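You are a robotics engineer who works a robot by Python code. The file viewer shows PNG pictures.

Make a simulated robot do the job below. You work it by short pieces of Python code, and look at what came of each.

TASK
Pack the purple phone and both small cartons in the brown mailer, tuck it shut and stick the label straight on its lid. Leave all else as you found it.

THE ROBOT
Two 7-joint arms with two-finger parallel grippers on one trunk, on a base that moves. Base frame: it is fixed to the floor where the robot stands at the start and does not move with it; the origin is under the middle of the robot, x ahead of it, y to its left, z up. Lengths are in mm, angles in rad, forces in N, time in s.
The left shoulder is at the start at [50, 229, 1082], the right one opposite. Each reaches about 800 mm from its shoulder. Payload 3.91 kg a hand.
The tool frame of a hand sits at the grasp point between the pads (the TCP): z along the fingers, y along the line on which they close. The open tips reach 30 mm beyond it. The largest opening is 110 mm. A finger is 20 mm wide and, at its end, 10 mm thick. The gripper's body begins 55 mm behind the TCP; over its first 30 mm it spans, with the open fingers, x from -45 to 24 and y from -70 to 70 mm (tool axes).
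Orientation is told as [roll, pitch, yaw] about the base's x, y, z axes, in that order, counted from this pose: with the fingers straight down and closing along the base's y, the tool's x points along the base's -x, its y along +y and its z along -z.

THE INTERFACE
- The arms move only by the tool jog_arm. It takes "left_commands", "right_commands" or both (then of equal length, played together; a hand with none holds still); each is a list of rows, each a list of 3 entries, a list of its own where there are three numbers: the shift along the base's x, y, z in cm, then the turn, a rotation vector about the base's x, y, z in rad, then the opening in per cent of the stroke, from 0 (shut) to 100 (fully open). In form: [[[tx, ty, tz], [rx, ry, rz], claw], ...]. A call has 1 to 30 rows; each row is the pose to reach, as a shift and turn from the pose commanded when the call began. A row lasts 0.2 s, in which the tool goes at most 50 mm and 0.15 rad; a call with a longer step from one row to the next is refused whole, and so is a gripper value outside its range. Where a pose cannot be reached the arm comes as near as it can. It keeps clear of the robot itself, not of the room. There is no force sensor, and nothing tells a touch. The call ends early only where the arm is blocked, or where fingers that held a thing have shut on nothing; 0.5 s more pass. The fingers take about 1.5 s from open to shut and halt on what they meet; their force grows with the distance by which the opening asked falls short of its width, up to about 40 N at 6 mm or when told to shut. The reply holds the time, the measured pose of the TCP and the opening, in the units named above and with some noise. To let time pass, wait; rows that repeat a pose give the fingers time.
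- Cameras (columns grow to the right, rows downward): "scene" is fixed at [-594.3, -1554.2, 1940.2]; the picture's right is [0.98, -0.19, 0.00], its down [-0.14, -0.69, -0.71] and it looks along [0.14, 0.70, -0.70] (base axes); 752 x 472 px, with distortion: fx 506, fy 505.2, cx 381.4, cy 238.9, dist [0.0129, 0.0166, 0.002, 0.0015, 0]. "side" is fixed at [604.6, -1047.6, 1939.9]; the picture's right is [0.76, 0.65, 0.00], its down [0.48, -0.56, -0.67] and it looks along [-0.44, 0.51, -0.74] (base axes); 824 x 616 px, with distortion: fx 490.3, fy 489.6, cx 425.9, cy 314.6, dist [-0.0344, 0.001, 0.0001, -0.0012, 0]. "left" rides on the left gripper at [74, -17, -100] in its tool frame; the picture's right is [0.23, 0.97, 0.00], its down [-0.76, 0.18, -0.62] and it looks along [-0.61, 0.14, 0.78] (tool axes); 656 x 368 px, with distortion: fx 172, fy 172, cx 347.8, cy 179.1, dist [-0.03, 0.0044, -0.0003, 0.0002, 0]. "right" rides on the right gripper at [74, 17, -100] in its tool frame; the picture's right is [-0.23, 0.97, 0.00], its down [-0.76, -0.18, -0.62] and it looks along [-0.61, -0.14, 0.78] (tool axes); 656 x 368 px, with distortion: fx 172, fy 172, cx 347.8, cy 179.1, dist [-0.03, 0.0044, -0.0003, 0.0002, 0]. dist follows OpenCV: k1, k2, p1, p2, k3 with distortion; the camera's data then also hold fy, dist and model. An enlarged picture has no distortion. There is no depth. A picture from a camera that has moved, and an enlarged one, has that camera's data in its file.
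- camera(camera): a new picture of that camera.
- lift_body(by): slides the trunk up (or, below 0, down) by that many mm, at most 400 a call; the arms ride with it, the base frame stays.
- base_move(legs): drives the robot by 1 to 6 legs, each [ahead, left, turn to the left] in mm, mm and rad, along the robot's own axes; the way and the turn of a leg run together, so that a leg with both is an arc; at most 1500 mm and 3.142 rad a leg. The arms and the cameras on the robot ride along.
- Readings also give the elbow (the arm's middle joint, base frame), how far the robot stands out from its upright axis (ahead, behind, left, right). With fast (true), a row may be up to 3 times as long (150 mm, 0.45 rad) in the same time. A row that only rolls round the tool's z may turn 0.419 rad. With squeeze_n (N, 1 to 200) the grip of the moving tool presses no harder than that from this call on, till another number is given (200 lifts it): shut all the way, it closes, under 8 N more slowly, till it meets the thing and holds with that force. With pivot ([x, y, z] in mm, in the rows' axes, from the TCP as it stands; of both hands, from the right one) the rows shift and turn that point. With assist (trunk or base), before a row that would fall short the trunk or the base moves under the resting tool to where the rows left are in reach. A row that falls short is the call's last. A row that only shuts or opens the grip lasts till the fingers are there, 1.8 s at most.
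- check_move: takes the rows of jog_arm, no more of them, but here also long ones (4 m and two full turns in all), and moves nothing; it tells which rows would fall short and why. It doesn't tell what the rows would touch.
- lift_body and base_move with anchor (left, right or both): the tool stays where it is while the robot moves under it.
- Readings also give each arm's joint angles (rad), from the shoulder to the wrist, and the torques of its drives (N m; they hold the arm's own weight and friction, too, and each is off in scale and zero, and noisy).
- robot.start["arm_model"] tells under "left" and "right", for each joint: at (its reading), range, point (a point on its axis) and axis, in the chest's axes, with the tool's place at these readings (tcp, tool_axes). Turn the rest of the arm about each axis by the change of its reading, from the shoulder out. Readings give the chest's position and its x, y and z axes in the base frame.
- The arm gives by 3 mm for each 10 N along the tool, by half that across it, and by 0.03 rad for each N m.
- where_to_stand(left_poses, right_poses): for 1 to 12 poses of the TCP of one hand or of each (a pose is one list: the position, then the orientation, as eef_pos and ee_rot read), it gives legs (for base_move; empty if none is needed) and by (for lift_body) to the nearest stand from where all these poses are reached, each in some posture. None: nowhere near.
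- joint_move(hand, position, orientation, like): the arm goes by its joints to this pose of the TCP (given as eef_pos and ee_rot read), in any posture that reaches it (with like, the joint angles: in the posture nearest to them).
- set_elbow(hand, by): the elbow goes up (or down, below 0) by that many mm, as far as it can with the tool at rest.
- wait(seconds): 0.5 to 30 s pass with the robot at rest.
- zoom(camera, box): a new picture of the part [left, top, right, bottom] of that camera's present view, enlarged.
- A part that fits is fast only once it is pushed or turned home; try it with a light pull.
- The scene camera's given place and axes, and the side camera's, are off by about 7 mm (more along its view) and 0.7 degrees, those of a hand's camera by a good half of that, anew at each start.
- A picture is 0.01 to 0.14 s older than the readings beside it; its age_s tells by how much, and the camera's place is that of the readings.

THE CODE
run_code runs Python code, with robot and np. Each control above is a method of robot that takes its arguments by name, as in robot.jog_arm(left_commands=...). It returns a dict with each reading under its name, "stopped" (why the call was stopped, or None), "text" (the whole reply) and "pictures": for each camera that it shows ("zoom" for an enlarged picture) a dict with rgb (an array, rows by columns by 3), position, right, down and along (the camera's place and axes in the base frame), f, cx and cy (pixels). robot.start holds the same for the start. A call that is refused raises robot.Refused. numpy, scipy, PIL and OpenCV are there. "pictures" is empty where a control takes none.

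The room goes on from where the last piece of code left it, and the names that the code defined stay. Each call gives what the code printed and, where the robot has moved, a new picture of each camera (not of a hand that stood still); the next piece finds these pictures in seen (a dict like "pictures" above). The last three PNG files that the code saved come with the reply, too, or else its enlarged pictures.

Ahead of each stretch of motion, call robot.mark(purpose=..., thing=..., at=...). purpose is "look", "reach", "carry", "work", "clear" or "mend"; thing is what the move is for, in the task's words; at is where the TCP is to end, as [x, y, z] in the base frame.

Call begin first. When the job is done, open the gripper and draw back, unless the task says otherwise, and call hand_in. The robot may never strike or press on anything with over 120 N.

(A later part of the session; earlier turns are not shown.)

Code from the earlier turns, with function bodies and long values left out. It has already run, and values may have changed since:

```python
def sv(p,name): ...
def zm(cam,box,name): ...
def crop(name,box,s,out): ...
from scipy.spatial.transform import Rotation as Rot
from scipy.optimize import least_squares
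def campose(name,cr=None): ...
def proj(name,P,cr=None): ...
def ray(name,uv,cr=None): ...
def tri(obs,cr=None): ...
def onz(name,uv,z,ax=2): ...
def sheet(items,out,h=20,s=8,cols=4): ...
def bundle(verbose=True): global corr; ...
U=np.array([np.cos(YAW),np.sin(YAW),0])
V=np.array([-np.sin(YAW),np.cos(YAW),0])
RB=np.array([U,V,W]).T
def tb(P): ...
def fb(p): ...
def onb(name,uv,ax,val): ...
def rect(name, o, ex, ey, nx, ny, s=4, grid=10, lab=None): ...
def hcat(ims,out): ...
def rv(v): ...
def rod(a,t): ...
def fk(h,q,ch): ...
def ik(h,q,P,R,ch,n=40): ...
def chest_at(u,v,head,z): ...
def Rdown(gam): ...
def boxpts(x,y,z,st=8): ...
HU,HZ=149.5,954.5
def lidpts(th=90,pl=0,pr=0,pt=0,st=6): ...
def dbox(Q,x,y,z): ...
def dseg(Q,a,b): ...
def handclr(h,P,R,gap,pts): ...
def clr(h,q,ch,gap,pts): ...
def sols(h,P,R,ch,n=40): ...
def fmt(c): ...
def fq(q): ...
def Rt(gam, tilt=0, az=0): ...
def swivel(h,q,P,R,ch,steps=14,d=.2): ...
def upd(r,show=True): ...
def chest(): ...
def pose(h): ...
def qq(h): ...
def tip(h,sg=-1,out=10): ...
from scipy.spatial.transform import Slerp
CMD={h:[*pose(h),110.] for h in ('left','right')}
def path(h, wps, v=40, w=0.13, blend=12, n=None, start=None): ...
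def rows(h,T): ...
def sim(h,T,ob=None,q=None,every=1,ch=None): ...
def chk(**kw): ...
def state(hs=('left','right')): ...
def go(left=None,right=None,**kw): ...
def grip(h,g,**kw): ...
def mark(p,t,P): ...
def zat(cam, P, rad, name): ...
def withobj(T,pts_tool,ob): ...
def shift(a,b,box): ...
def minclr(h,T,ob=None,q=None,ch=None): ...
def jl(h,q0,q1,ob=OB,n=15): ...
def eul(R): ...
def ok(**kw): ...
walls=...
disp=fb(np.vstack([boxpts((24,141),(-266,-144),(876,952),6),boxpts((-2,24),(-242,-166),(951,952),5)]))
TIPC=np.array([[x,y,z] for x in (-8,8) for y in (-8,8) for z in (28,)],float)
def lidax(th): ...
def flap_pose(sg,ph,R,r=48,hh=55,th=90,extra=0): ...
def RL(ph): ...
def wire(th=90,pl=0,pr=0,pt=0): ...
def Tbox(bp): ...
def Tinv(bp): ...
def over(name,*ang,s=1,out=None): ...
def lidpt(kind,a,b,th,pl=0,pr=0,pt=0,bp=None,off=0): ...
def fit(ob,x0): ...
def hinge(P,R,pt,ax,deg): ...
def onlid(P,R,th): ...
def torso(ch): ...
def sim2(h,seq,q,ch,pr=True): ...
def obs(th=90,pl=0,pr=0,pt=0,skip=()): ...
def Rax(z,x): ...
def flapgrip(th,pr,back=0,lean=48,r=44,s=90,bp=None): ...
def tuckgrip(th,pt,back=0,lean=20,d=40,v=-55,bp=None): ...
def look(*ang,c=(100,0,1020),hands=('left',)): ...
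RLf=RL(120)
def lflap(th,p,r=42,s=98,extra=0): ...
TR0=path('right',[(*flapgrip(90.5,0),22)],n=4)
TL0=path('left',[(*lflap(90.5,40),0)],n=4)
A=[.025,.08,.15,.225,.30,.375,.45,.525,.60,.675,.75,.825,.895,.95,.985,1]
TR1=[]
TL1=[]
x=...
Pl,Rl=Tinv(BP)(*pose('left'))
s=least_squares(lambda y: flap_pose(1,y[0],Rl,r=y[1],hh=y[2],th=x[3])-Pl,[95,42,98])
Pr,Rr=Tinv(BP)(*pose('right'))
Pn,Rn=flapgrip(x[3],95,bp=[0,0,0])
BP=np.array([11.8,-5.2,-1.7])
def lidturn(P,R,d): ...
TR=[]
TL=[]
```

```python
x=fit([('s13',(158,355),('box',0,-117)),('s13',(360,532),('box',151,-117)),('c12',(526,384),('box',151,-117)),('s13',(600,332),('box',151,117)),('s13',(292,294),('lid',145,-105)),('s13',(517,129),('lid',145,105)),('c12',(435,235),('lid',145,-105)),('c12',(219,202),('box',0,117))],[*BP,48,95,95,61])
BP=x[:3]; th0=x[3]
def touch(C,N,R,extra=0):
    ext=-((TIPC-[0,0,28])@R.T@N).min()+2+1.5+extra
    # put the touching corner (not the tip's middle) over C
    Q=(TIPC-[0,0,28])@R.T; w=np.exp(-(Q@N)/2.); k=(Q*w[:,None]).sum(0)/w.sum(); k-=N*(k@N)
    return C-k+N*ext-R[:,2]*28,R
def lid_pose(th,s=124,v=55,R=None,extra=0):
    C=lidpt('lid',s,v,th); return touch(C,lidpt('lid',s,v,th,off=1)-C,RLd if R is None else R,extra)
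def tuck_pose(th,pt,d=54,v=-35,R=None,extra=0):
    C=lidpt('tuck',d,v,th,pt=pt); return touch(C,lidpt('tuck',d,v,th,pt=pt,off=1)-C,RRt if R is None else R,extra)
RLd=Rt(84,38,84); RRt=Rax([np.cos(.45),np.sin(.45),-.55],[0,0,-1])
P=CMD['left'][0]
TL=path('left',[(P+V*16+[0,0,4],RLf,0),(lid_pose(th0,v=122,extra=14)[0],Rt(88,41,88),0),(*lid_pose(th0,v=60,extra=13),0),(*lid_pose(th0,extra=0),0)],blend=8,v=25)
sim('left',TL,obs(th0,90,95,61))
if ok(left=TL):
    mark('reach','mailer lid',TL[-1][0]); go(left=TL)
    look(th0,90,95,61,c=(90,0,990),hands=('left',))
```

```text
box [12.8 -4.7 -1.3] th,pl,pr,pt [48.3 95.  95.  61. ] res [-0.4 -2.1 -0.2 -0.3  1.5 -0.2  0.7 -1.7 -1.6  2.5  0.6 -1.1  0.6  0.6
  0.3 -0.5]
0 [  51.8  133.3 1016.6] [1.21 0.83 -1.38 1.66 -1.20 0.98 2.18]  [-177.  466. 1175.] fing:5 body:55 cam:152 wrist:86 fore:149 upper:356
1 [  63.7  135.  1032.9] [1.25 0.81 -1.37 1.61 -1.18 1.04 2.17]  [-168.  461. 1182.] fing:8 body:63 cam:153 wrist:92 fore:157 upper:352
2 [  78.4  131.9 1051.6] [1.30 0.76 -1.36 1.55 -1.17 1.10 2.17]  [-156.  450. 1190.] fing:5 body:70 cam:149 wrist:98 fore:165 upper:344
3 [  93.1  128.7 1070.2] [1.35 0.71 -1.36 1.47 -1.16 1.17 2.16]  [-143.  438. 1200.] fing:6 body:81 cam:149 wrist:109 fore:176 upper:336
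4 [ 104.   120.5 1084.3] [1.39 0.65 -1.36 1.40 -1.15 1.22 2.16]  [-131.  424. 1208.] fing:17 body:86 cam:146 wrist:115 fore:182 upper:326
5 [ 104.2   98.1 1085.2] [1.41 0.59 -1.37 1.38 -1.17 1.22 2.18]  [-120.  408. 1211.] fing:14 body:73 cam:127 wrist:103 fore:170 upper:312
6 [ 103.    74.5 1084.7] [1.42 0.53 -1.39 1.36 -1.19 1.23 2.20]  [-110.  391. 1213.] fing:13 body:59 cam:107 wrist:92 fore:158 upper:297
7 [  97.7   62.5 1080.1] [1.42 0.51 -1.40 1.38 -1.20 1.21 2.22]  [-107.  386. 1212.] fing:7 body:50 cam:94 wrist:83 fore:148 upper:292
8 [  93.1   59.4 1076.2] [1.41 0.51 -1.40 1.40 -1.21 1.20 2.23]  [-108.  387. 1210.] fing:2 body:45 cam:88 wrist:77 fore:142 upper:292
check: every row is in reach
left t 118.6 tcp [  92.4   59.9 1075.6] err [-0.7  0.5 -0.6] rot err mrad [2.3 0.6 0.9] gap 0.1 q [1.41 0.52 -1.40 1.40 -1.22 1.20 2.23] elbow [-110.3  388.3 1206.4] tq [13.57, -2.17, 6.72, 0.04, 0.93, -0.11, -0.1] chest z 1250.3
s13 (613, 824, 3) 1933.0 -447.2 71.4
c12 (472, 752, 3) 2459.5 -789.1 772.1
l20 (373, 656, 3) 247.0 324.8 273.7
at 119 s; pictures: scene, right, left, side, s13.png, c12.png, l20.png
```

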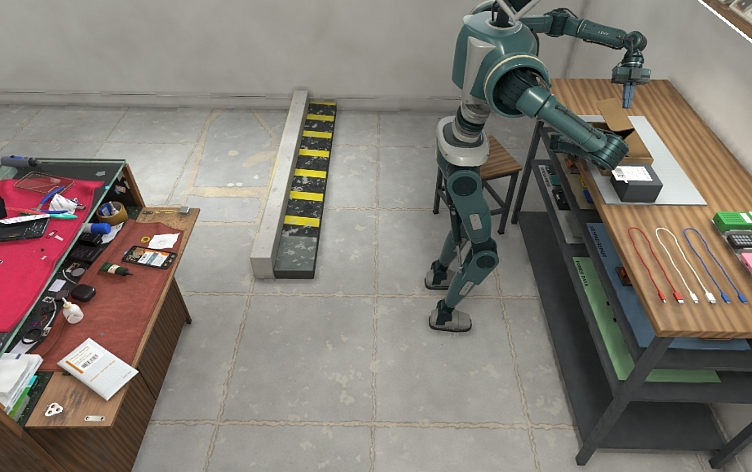

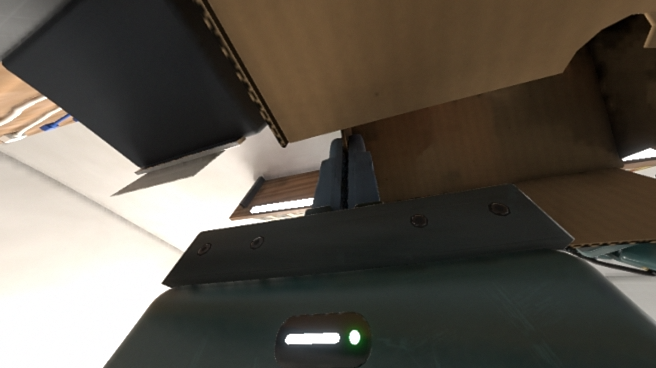

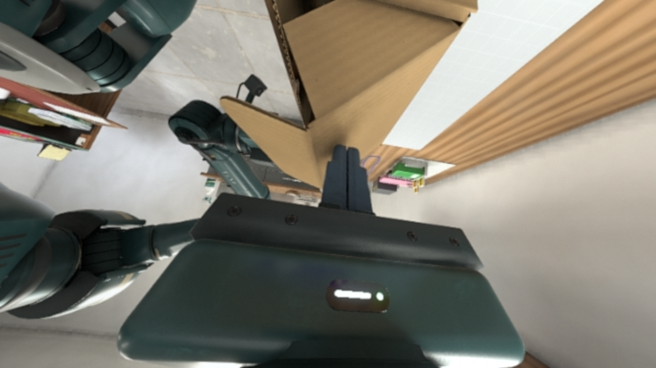

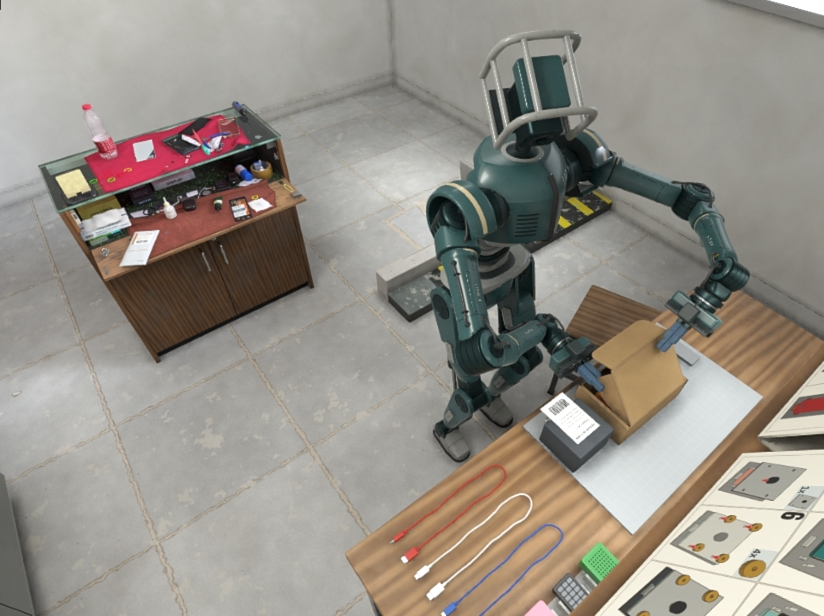

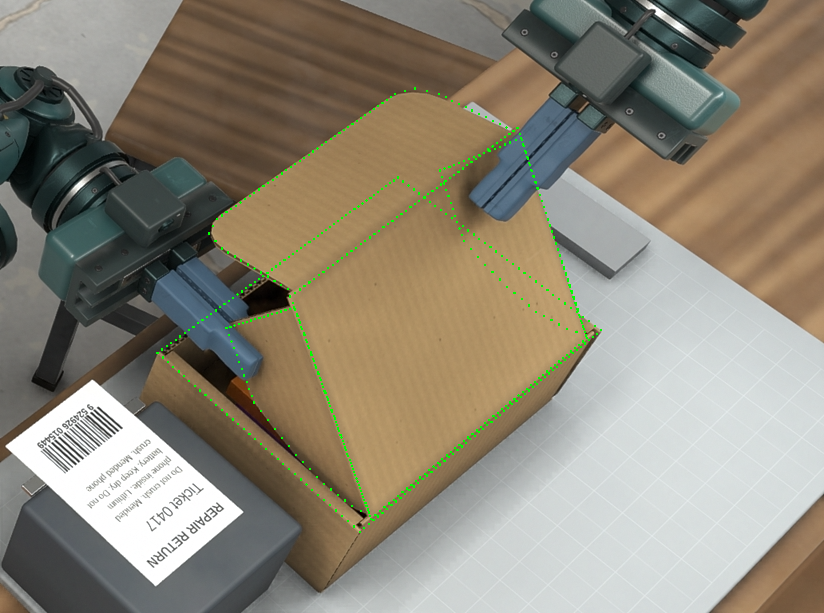

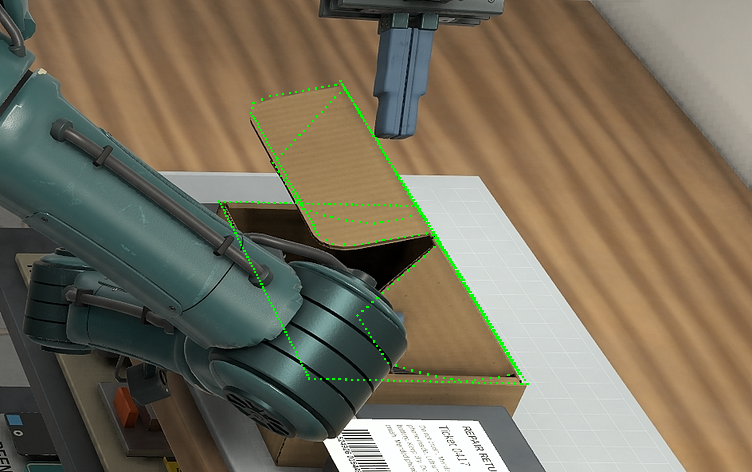

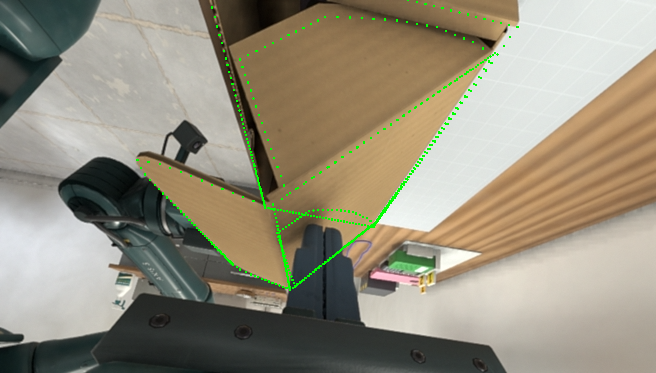

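```python
table=fb(np.vstack([boxpts((-35,-30),(-450,400),(845,874),6),boxpts((-30,200),(-450,400),(875,876),10)]))
def obs(th=90,pl=0,pr=0,pt=0,skip=()): return np.vstack([Tbox(BP)(np.vstack([p for k,p in lidpts(th,pl,pr,pt).items() if k not in skip]+[walls]))[0],disp,table])
P,R=CMD['right'][:2]; SL=Slerp([0,1],Rot.from_matrix([R,RRt]))
def attip(p,R): return fb(p)-R[:,2]*30,R
TR1=path('right',[(P-R[:,2]*38-V*4,R,20),(*attip([2,-130,1003],SL(.3).as_matrix()),14)],blend=8,v=22,start=(P,R,20))
TR2=path('right',[(*attip([-8,-135,1042],SL(.65).as_matrix()),0),(*attip([-4,-85,1052],SL(.9).as_matrix()),0),(*tuck_pose(32,61,extra=8),0)],blend=10,n=9,start=TR1[-1])
ths=[th0+(32-th0)*a for a in (.1,.3,.55,.78,.94,1,1,1,1)]
TL2=[(*lid_pose(t),0) for t in ths]
q=sim('right',TR1,obs(th0,88,88,61))
q=sim2('right',[('%d'%t,T[:2],T[2],obs(t,88,88,61)) for t,T in zip(ths,TR2)],q,chest())
q=sim2('right',[('%d/%d'%(t,p),tuck_pose(t,p),0,obs(t,88,88,p)) for t,p in ((32,75),(32,90),(31.5,109),(24,108))],q,chest())
if ok(right=TR1+TR2,left=[tuple(CMD['left'])]*len(TR1)+TL2):
    mark('clear','mailer right side flap',TR1[-1][0]); grip('right',20)
    if go(right=TR1):
        zat('left',fb([110,105,975]),60,'l21')
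        look(th0,88,88,61,c=(90,0,990),hands=())
```

```text
0 [  23.7 -101.6  991.7] [1.15 0.53 -2.10 2.03 -0.58 -1.86 2.09]  [-121. -347. 1128.] fing:0 body:35 cam:41 wrist:68 fore:117 upper:179
1 [   6.7 -101.9  991.9] [1.13 0.53 -2.12 2.07 -0.61 -1.91 2.07]  [-123. -347. 1124.] fing:3 body:49 cam:55 wrist:83 fore:130 upper:177
2 [  -7.5 -107.5  994.8] [1.14 0.56 -2.15 2.14 -0.62 -1.91 2.06]  [-127. -358. 1128.] fing:15 body:61 cam:73 wrist:94 fore:144 upper:187
3 [ -17.7 -119.4 1000.9] [1.20 0.65 -2.19 2.25 -0.62 -1.83 2.04]  [-134. -381. 1145.] fing:24 body:70 cam:93 wrist:100 fore:159 upper:214
4 [ -24.6 -128.1 1005.5] [1.24 0.72 -2.23 2.31 -0.61 -1.77 2.03]  [-141. -398. 1159.] fing:32 body:75 cam:107 wrist:106 fore:169 upper:237
5 [ -27.6 -131.9 1007.4] [1.26 0.75 -2.25 2.34 -0.61 -1.74 2.03]  [-145. -406. 1165.] fing:34 body:78 cam:113 wrist:109 fore:173 upper:247
46 [ -29. -134. 1016.] [1.31 0.79 -2.26 2.39 -0.58 -1.67 2.01]  el [-150. -417. 1178.] fing:24 body:77 cam:123 wrist:107 fore:173 upper:264 torso 50
43 [ -32. -137. 1030.] [1.40 0.87 -2.28 2.46 -0.52 -1.56 1.97]  el [-162. -435. 1201.] fing:14 body:80 cam:141 wrist:108 fore:175 upper:293 torso 52
39 [ -34. -140. 1044.] [1.50 0.95 -2.30 2.49 -0.44 -1.42 1.92] ERR0.052 el [-177. -452. 1223.] fing:25 body:77 cam:131 wrist:107 fore:174 upper:319 torso 68
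35 [ -34. -131. 1055.] [1.59 0.97 -2.29 2.49 -0.32 -1.32 1.88] ERR0.101 el [-179. -455. 1241.] fing:24 body:72 cam:117 wrist:105 fore:171 upper:336 torso 83
32 [ -31. -110. 1061.] [1.67 0.91 -2.27 2.49 -0.18 -1.26 1.86] ERR0.098 el [-165. -443. 1257.] fing:14 body:76 cam:109 wrist:106 fore:171 upper:339 torso 86
32 [ -30.  -89. 1061.] [1.70 0.83 -2.24 2.49 -0.07 -1.24 1.85] ERR0.065 el [-148. -426. 1266.] fing:18 body:79 cam:111 wrist:108 fore:173 upper:333 torso 83
32 [ -33.  -66. 1049.] [1.66 0.74 -2.22 2.49 -0.04 -1.27 1.87] ERR0.007 el [-128. -403. 1260.] fing:17 body:75 cam:123 wrist:109 fore:173 upper:311 torso 70
32 [ -35.  -50. 1040.] [1.63 0.67 -2.20 2.47 -0.03 -1.29 1.87]  el [-115. -386. 1254.] fing:11 body:67 cam:125 wrist:106 fore:169 upper:295 torso 69
32 [ -36.  -43. 1036.] [1.62 0.64 -2.19 2.45 -0.02 -1.30 1.88]  el [-111. -379. 1251.] fing:9 body:62 cam:126 wrist:104 fore:166 upper:289 torso 69
32/75 [ -26.  -42. 1017.] [1.58 0.63 -2.21 2.39 -0.07 -1.26 1.89]  el [-109. -377. 1241.] fing:1 body:58 cam:125 wrist:100 fore:163 upper:278 torso 79
32/90 [ -18.  -43. 1004.] [1.56 0.63 -2.23 2.34 -0.10 -1.23 1.90]  el [-109. -376. 1234.] fing:2 body:61 cam:130 wrist:103 fore:166 upper:272 torso 87
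31/109 [ -6. -45. 987.] [1.53 0.63 -2.24 2.28 -0.14 -1.18 1.92]  el [-109. -375. 1226.] fing:1 body:49 cam:118 wrist:96 fore:156 upper:265 torso 99
24/108 [ -9. -45. 968.] [1.47 0.61 -2.26 2.24 -0.20 -1.19 1.94]  el [-109. -372. 1212.] fing:-5 body:43 cam:108 wrist:91 fore:150 upper:252 torso 97
check: right hand would fall short: row 9, 10, 11, 12 (row 9: joint 4 at its end (1 is at the shoulder); short by 4.0 mm and 0.017 rad; another posture of the arm reaches the last pose; with assist the robot looks for a place from which the rows are in reach)
at 119 s; pictures: scene, side
```

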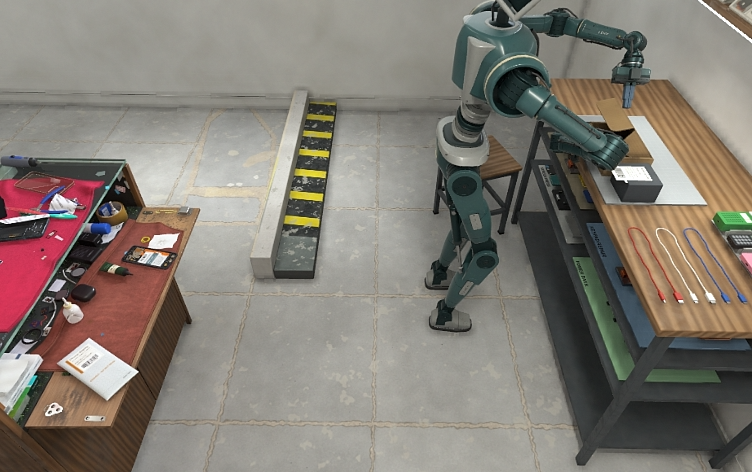

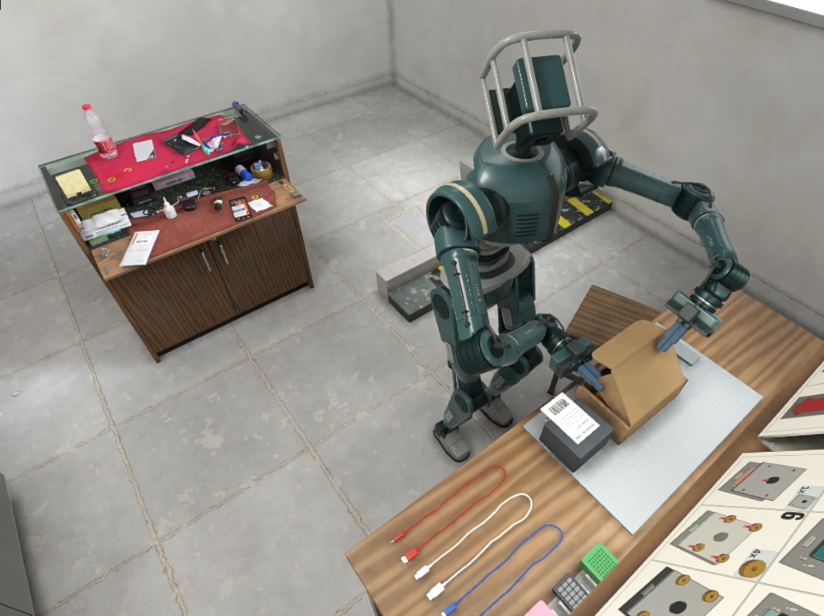

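```python
RRt=Rax([np.cos(.45),np.sin(.45),-.28],[0,0,-1])
P,R=CMD['right'][:2]; SL=Slerp([0,1],Rot.from_matrix([R,RRt]))
TR1=path('right',[(P-R[:,2]*36-V*5,R,22),(*attip([6,-130,1002],SL(.3).as_matrix()),14)],blend=8,v=22,start=(P,R,22))
TR2=path('right',[(*attip([4,-137,1036],SL(.65).as_matrix()),0),(*attip([2,-90,1046],SL(.9).as_matrix()),0),(*tuck_pose(32,61,extra=8),0)],blend=10,n=9,start=TR1[-1])
q=sim('right',TR1,obs(th0,88,88,61),every=3)
q=sim2('right',[('%d'%t,T[:2],T[2],obs(t,88,88,61)) for t,T in zip(ths,TR2)],q,chest())
q=sim2('right',[('%d/%d'%(t,p),tuck_pose(t,p),0,obs(t,88,88,p)) for t,p in ((32,75),(32,90),(31.5,109),(26,108))],q,chest())
if ok(right=TR1+TR2+[(*tuck_pose(t,p),0) for t,p in ((32,75),(32,90),(31.5,109),(26,108))],left=[tuple(CMD['left'])]*len(TR1)+TL2+[TL2[-1]]*4):
    mark('clear','mailer right side flap',TR1[-1][0]); grip('right',22)
    if go(right=TR1):
        zat('left',fb([110,105,975]),60,'l21')
        look(th0,88,88,61,c=(90,0,990),hands=())
```

```text
0 [  21.6 -102.   991.7] [1.15 0.53 -2.10 2.04 -0.58 -1.87 2.08]  [-122. -348. 1127.] fing:2 body:37 cam:42 wrist:70 fore:119 upper:179
3 [ -20.3 -127.3 1002.3] [1.22 0.69 -2.24 2.26 -0.68 -1.79 2.06]  [-139. -393. 1153.] fing:27 body:74 cam:95 wrist:104 fore:166 upper:228
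4 [ -23.8 -132.  1004.4] [1.24 0.73 -2.27 2.29 -0.69 -1.76 2.07]  [-144. -401. 1159.] fing:31 body:77 cam:100 wrist:108 fore:172 upper:239
46 [ -24. -135. 1012.] [1.29 0.77 -2.29 2.33 -0.68 -1.70 2.06]  el [-148. -412. 1172.] fing:24 body:74 cam:107 wrist:105 fore:171 upper:256 torso 61
43 [ -24. -139. 1025.] [1.37 0.85 -2.32 2.39 -0.67 -1.58 2.04]  el [-159. -430. 1194.] fing:17 body:73 cam:119 wrist:102 fore:169 upper:285 torso 62
39 [ -24. -142. 1037.] [1.46 0.92 -2.36 2.44 -0.65 -1.45 2.03]  el [-172. -447. 1214.] fing:19 body:75 cam:128 wrist:104 fore:171 upper:309 torso 69
35 [ -25. -129. 1045.] [1.52 0.93 -2.36 2.47 -0.60 -1.36 2.00]  el [-172. -448. 1226.] fing:12 body:75 cam:119 wrist:104 fore:171 upper:319 torso 71
32 [ -25. -108. 1051.] [1.55 0.89 -2.34 2.48 -0.52 -1.32 1.97]  el [-162. -439. 1233.] fing:17 body:74 cam:112 wrist:103 fore:169 upper:320 torso 70
32 [ -29.  -87. 1048.] [1.54 0.82 -2.31 2.47 -0.48 -1.33 1.96]  el [-146. -424. 1230.] fing:18 body:70 cam:111 wrist:100 fore:165 upper:304 torso 64
32 [ -34.  -66. 1039.] [1.50 0.73 -2.28 2.45 -0.46 -1.37 1.95]  el [-129. -403. 1220.] fing:13 body:62 cam:116 wrist:97 fore:161 upper:280 torso 56
32 [ -38.  -51. 1033.] [1.47 0.67 -2.27 2.43 -0.44 -1.40 1.94]  el [-120. -388. 1213.] fing:10 body:57 cam:120 wrist:97 fore:160 upper:263 torso 52
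32 [ -39.  -45. 1031.] [1.46 0.65 -2.26 2.42 -0.44 -1.41 1.94]  el [-116. -382. 1210.] fing:9 body:54 cam:122 wrist:97 fore:159 upper:256 torso 50
32/75 [ -29.  -44. 1012.] [1.43 0.64 -2.27 2.35 -0.47 -1.37 1.97]  el [-115. -379. 1202.] fing:1 body:51 cam:122 wrist:94 fore:156 upper:248 torso 62
32/90 [ -19.  -44. 1002.] [1.42 0.63 -2.27 2.30 -0.48 -1.34 2.00]  el [-115. -377. 1199.] fing:1 body:55 cam:113 wrist:98 fore:160 upper:245 torso 73
31/109 [ -5. -45. 985.] [1.40 0.62 -2.28 2.22 -0.51 -1.29 2.03]  el [-114. -375. 1193.] fing:1 body:48 cam:92 wrist:95 fore:149 upper:239 torso 91
26/108 [ -9. -45. 970.] [1.36 0.61 -2.29 2.19 -0.55 -1.30 2.05]  el [-115. -371. 1183.] fing:-2 body:46 cam:88 wrist:92 fore:145 upper:229 torso 94
check: every row is in reach
right t 119.1 tcp [  34.2 -100.6  991.2] err [ 0.2  0.9 -0.5] rot err mrad [ 1.  -3.7 -2.8] gap 22.6 q [1.16 0.52 -2.09 2.00 -0.57 -1.84 2.09] elbow [-123.3 -348.1 1127. ] tq [10.49, 0.6, 7.08, 2.01, -1.06, -0.56, -0.1] chest z 1250.3
right t 120.5 tcp [ -25.5 -132.1 1004.2] err [-1.7 -0.1 -0.2] rot err mrad [ 1.7  3.5 -1.6] gap 15.4 q [1.03 0.82 -2.03 2.29 -0.78 -1.64 1.92] elbow [-179.4 -422.  1127. ] tq [8.88, 1.81, 5.93, 2.82, -1.3, -0.51, -0.1] chest z 1250.6
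l21 (373, 656, 3) 334.8 226.0 405.6
s13 (613, 824, 3) 1933.0 -447.2 71.4
c12 (472, 752, 3) 2459.5 -789.1 772.1
at 121 s; pictures: scene, right, side, l21.png, s13.png, c12.png
```

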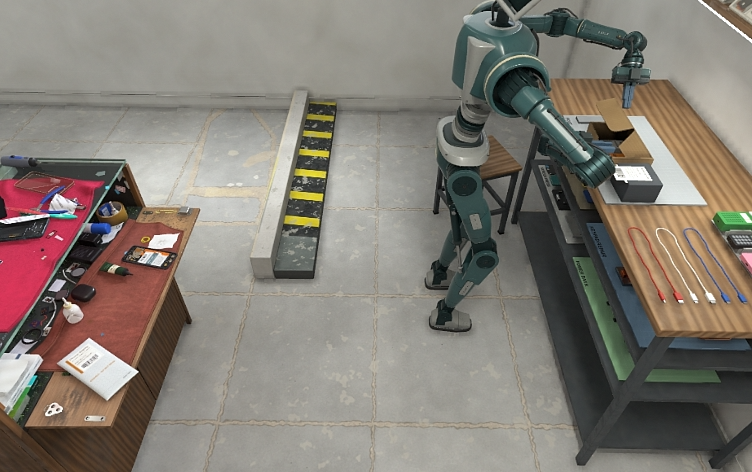

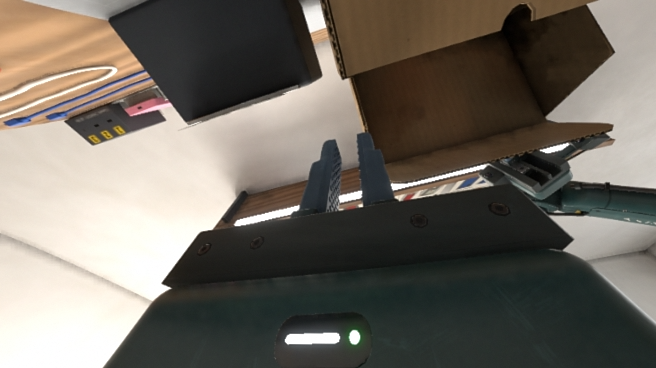

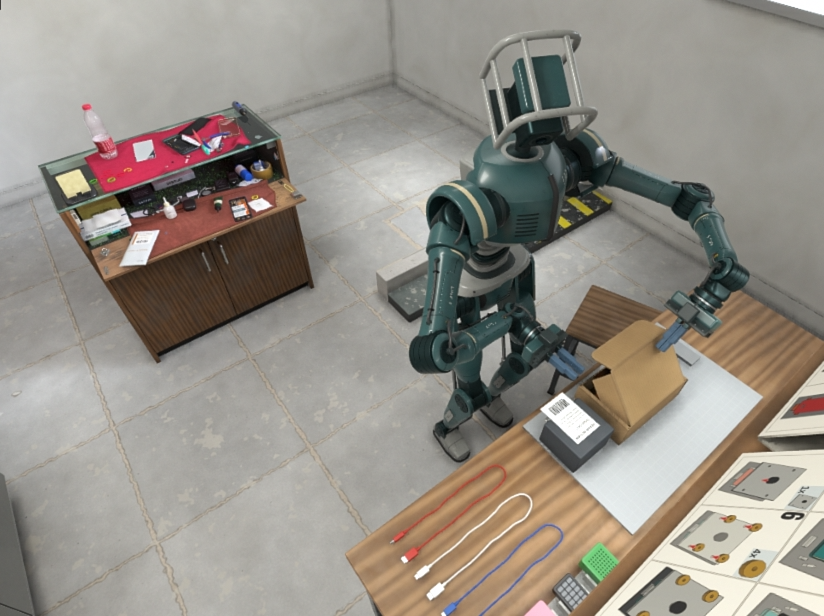

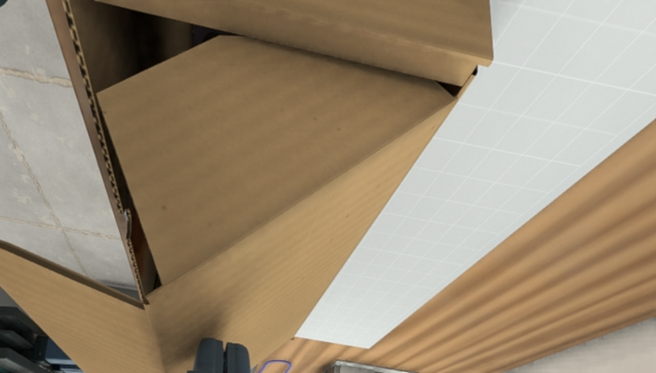

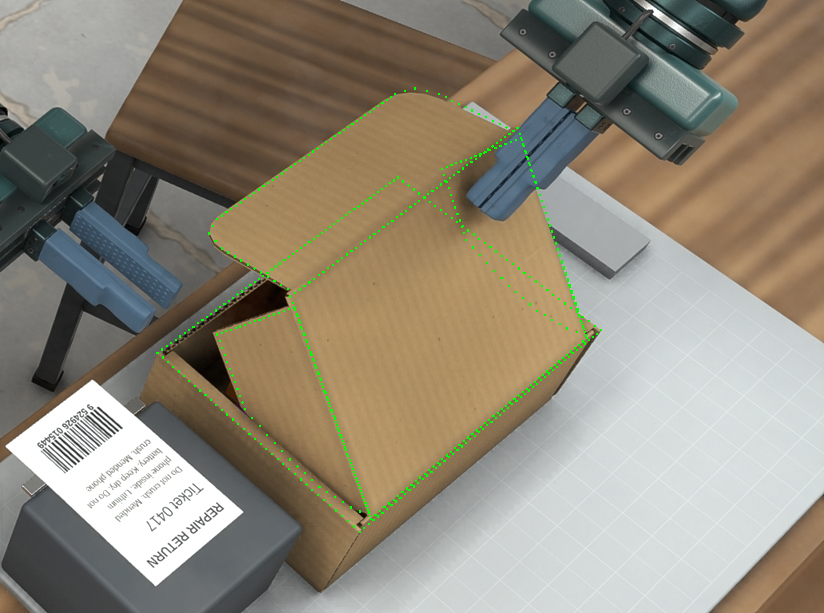

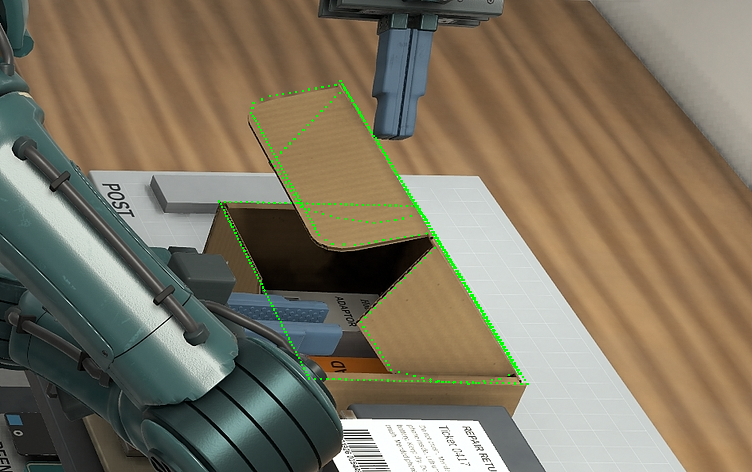

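```python
mark('work','mailer lid',TL2[-1][0])
go(left=TL2,right=TR2)
look(32,88,88,61,c=(70,0,975),hands=('left',))
```

```text
left t 122.8 tcp [  68.8   59.4 1049.6] err [-0.5 -0.1 -0.6] rot err mrad [ 1.5  2.2 -2.3] gap 0.1 q [1.36 0.57 -1.42 1.51 -1.26 1.13 2.27] elbow [-117.2  398.7 1196. ] tq [13.23, -0.5, 6.69, -0.28, 0.63, -0.19, -0.11] chest z 1250.4
right t 122.8 tcp [ -39.1  -45.5 1032.1] err [ 0.3 -0.8  1.2] rot err mrad [-0.8  1.6 -1. ] gap 0.1 q [1.24 0.76 -2.02 2.42 -0.46 -1.32 1.75] elbow [-148.3 -408.8 1164.8] tq [8.66, 1.41, 6.36, 2.92, -1.38, -0.4, -0.12] chest z 1250.4
s13 (613, 824, 3) 1976.0 -428.9 74.9
c12 (472, 752, 3) 2459.5 -753.5 752.8
l20 (373, 656, 3) 245.4 322.6 259.6
at 123 s; pictures: scene, right, left, side, s13.png, c12.png, l20.png
```

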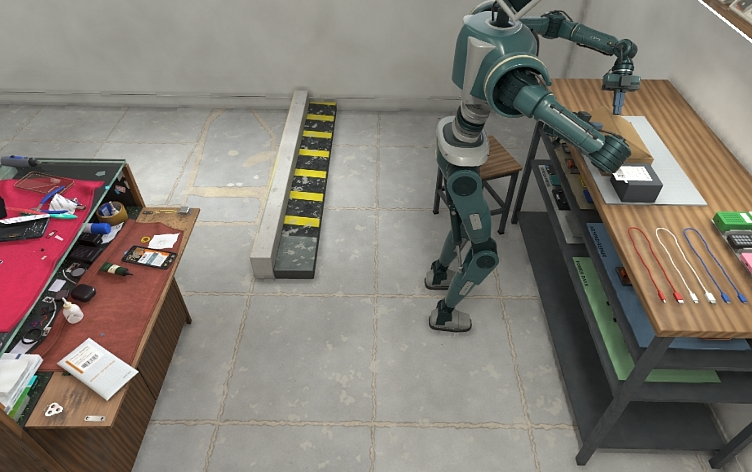

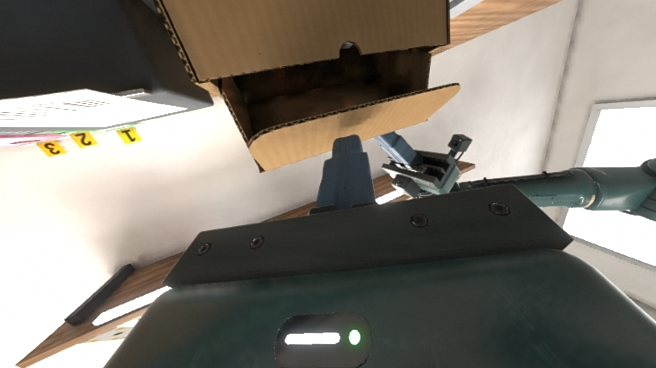

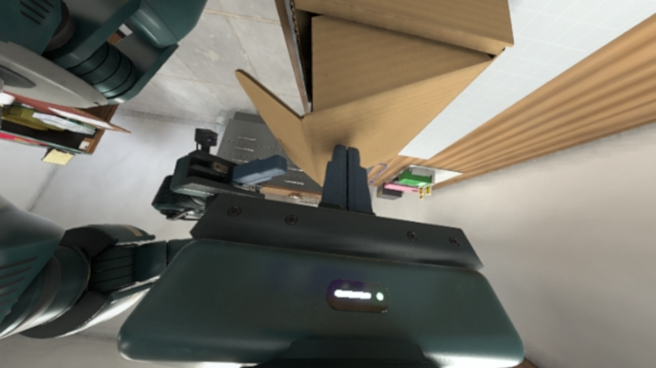

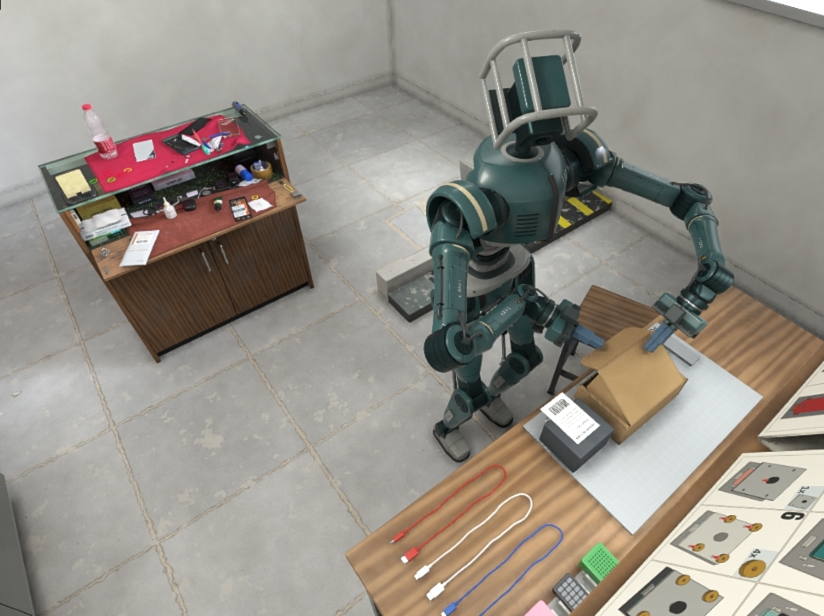

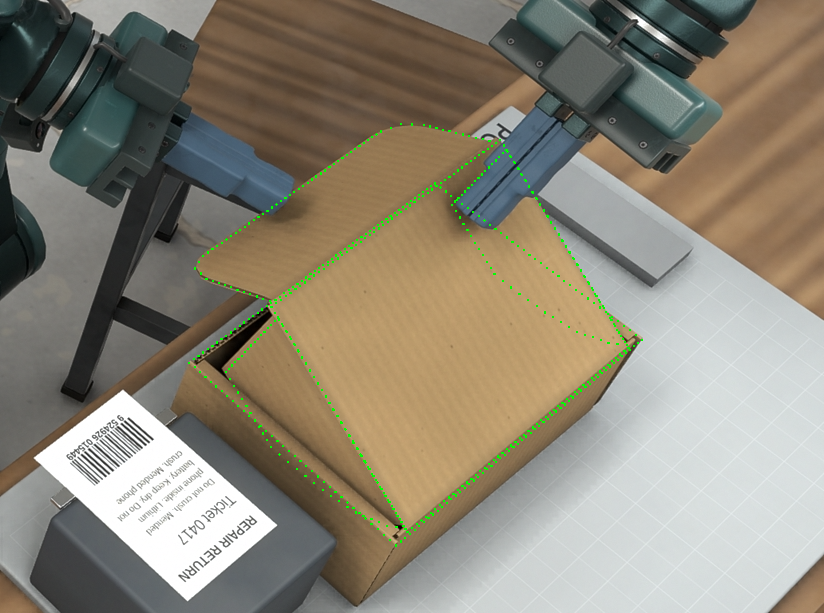

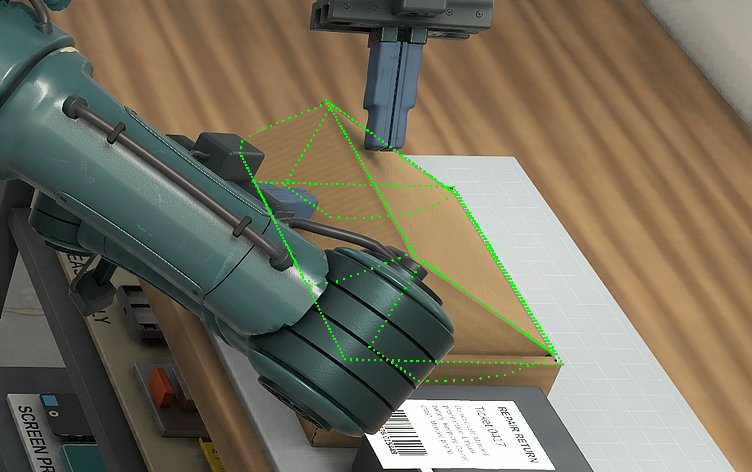

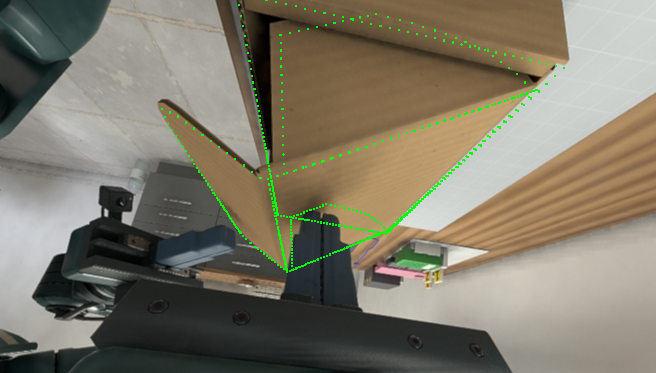

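```python
TR=[(*tuck_pose(32,p,d=54-3*(p-58)/51),0) for p in (57,64,72,80,88,96,103,107.5,109)]
mark('work','mailer tuck flap',TR[-1][0]); go(right=TR)
look(32,88,88,109,c=(70,0,975),hands=())
zat('left',fb([25,70,985]),55,'l20'); over('l20',32,88,88,109); zat('right',fb([15,-20,965]),60,'r20'); over('r20',32,88,88,109); over('s13',32,88,88,109);
```

```text
right t 124.9 tcp [ -6.6 -44.2 990.7] err [-2.2  0.7  1.2] rot err mrad [ 0.9 -3.1  1.1] gap 0.1 q [1.20 0.73 -2.04 2.23 -0.53 -1.20 1.84] elbow [-145.5 -400.  1152. ] tq [9.86, 1.75, 6.85, 1.58, -0.57, -0.37, -0.07] chest z 1251.3
s13 (613, 824, 3) 1976.0 -428.9 74.9
c12 (472, 752, 3) 2459.5 -753.5 752.8
l20 (373, 656, 3) 439.7 442.4 428.2
r20 (373, 656, 3) 379.9 298.2 320.8
at 125 s; pictures: scene, right, side, l20.png, r20.png, s13.png
```

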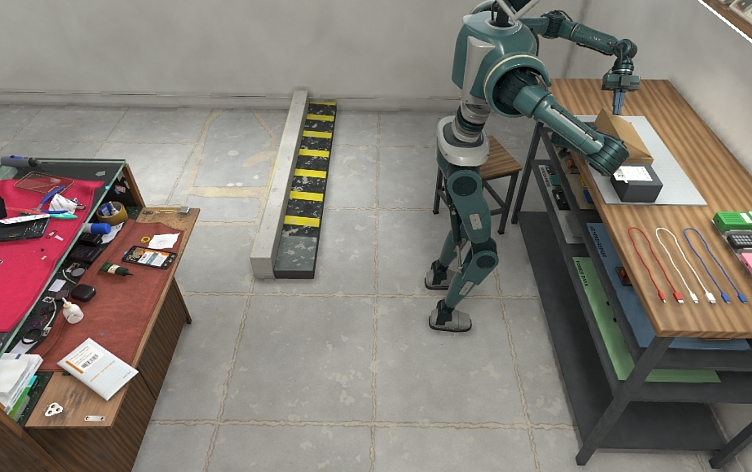

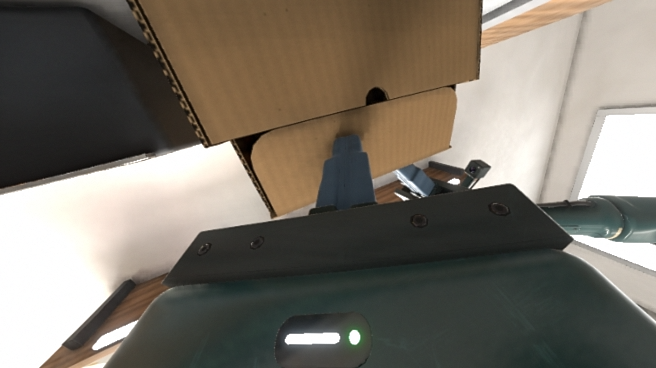

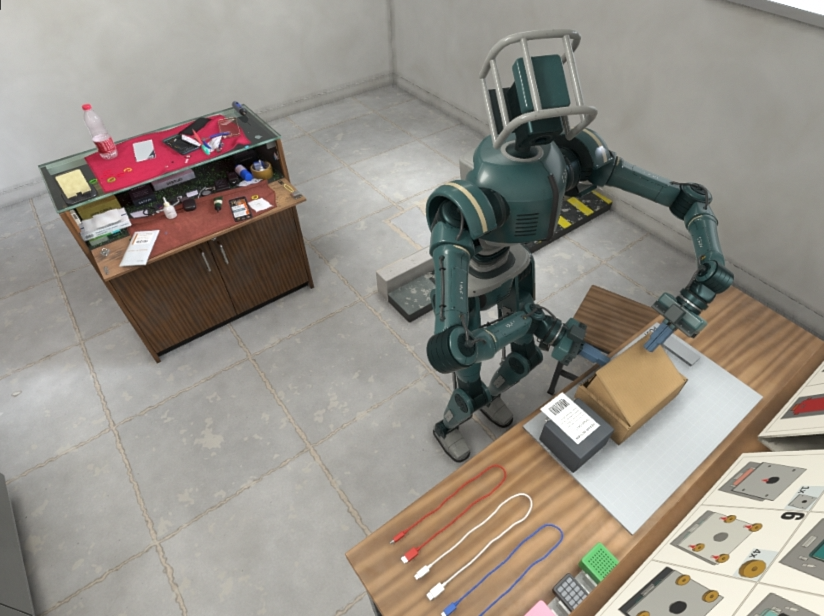

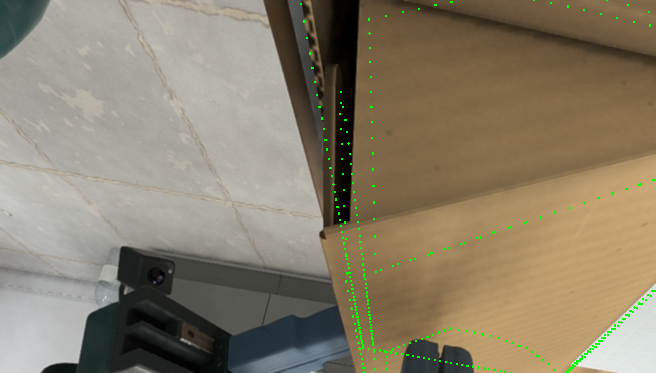

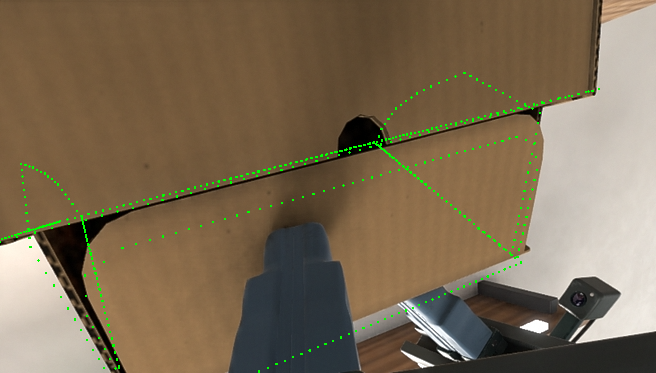

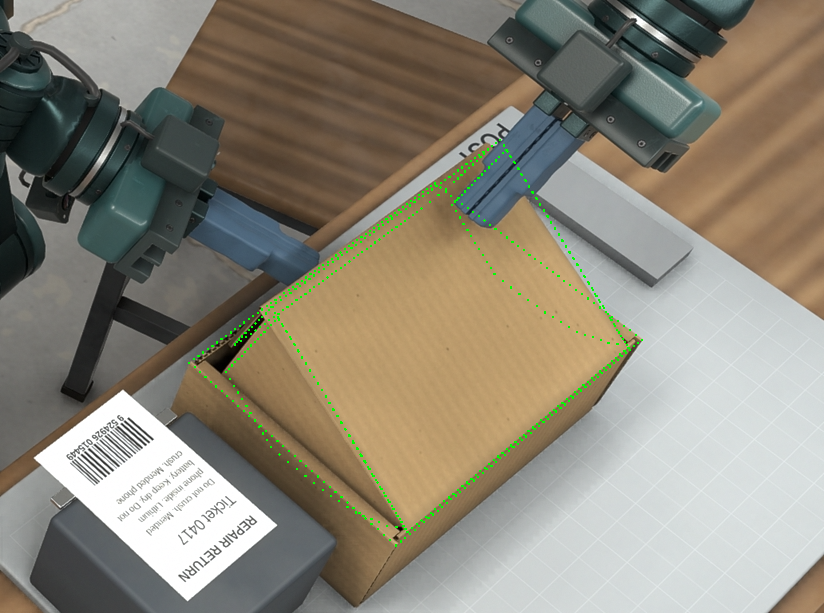

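```python
zat('left',fb([22,90,965]),28,'l20'); zat('side',fb([20,-85,965]),60,'s16'); zat('right',fb([15,-70,960]),40,'r20')
Pr,Rr=pose('right')
for th in (26.5,27.5,28.5):
    s=least_squares(lambda y: tuck_pose(th,y[0],d=y[1],v=y[2],R=Rr)[0]-Pr,[105,50,-35]); print(th,s.x,'tip',tb(Tinv(BP)(lidpt('tuck',68,0,th,pt=s.x[0]))[0]),proj('s13',lidpt('lid',145,-106,th)))
```

```text
l20 (373, 656, 3) 758.3 535.8 795.9
s16 (613, 824, 3) 5934.3 -1611.4 -467.0
r20 (373, 656, 3) 505.0 497.6 329.5
26.5 [106.3  35.4 -34.1] tip [  7.7  -0.  952.3] [255.3 312.3]
27.5 [106.   38.6 -34.2] tip [  7.3   0.  954.8] [257.9 311.3]
28.5 [105.8  41.7 -34.3] tip [  7.1  -0.  957.4] [260.6 310.4]
at 125 s; pictures: l20.png, s16.png, r20.png
```

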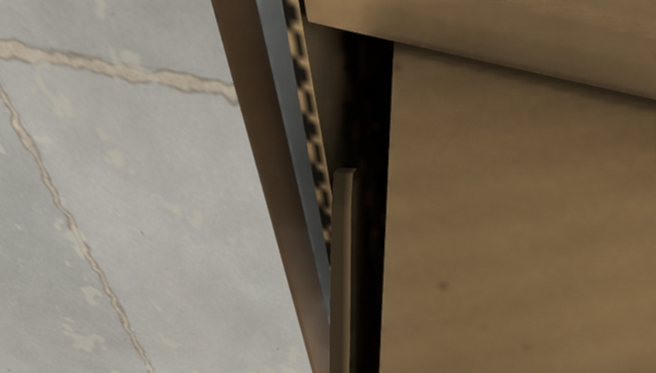

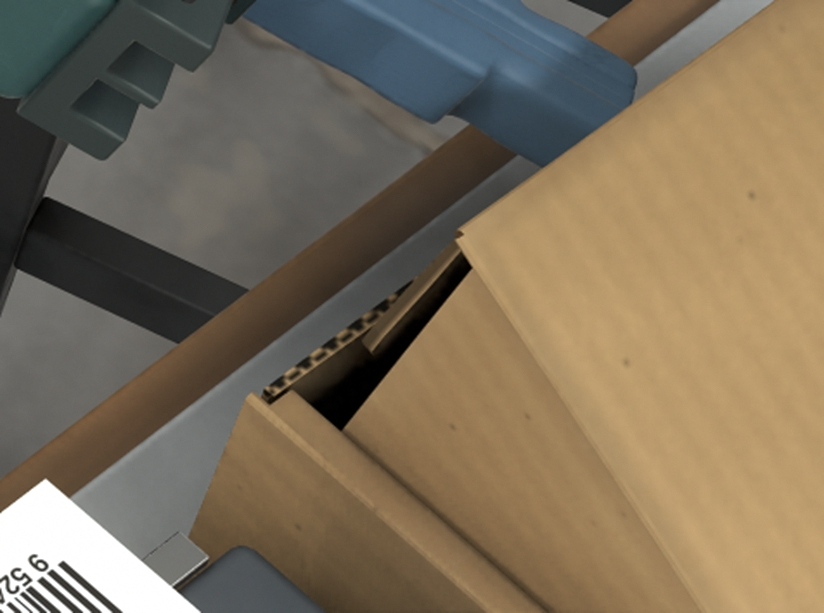

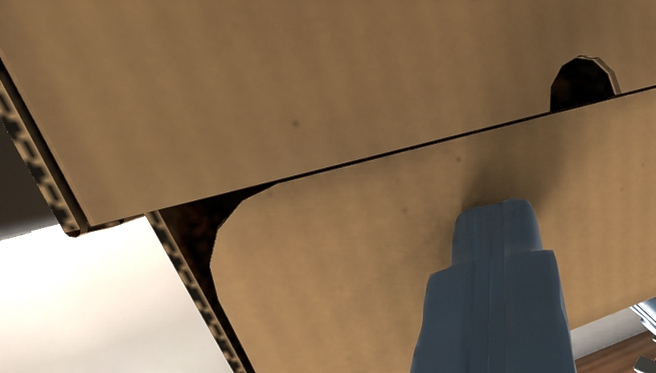

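```python
P,R=CMD['right'][:2]
TR=[];TL=[]
for du,dth,tl in ((2,0,30.5),(2.5,-.6,28.8),(2.5,-2,26.8),(2.3,-3.5,25),(2,-4.6,23.8),(2,-4.9,23.4)):
    TR.append((lidturn(P+U*du,R,dth)[0]+(lidturn(P,R,dth)[1][:,2]-R[:,2])*30,R,0)); TL.append((*lid_pose(tl),0))
print([tb(t[0]) for t in TR], handclr('right',*TR[-1],Tbox(BP)(walls)[0]))
mark('work','mailer tuck flap',TR[-1][0]); go(left=TL,right=TR)
zat('left',fb([22,90,965]),35,'l20'); zat('right',fb([15,-20,960]),60,'r20'); zat('side',fb([70,0,975]),150,'s13'); over('s13',23.5,88,88,107);
```

```text
[array([ -2.3, -44.9, 989.5]), array([ -2.1, -44.9, 988.1]), array([ -2.7, -44.9, 984.7]), array([ -3.5, -44.9, 981.1]), array([ -4.1, -44.9, 978.4]), array([ -4.2, -44.9, 977.7])] {'fing': np.float64(5.4761020271409295), 'body': np.float64(43.71032994539368), 'cam': np.float64(118.82394667768855), 'wrist': np.float64(90.74744679980134)}
left t 126.4 tcp [  59.6   58.6 1034.7] err [-0.2 -1.1  0.5] rot err mrad [ 1.5  2.2 -2.3] gap 0.2 q [1.33 0.58 -1.44 1.55 -1.28 1.10 2.28] elbow [-124.2  406.5 1190.4] tq [12.69, -0.14, 6.62, -0.38, 0.4, -0.36, -0.1] chest z 1251.3
right t 126.4 tcp [ -6.3 -44.5 978.1] err [-2.1  0.4  0.4] rot err mrad [-0.5  2.9 -0.1] gap 0.1 q [1.17 0.72 -2.04 2.20 -0.56 -1.19 1.86] elbow [-146.7 -399.1 1145.8] tq [10.09, 1.28, 7.45, 1.74, -0.94, -0.6, -0.07] chest z 1251.3
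l20 (373, 656, 3) 595.2 459.4 592.4
r20 (373, 656, 3) 391.9 290.1 297.7
s13 (613, 824, 3) 2369.4 -596.6 29.4
at 126 s; pictures: scene, right, left, side, l20.png, r20.png, s13.png
```

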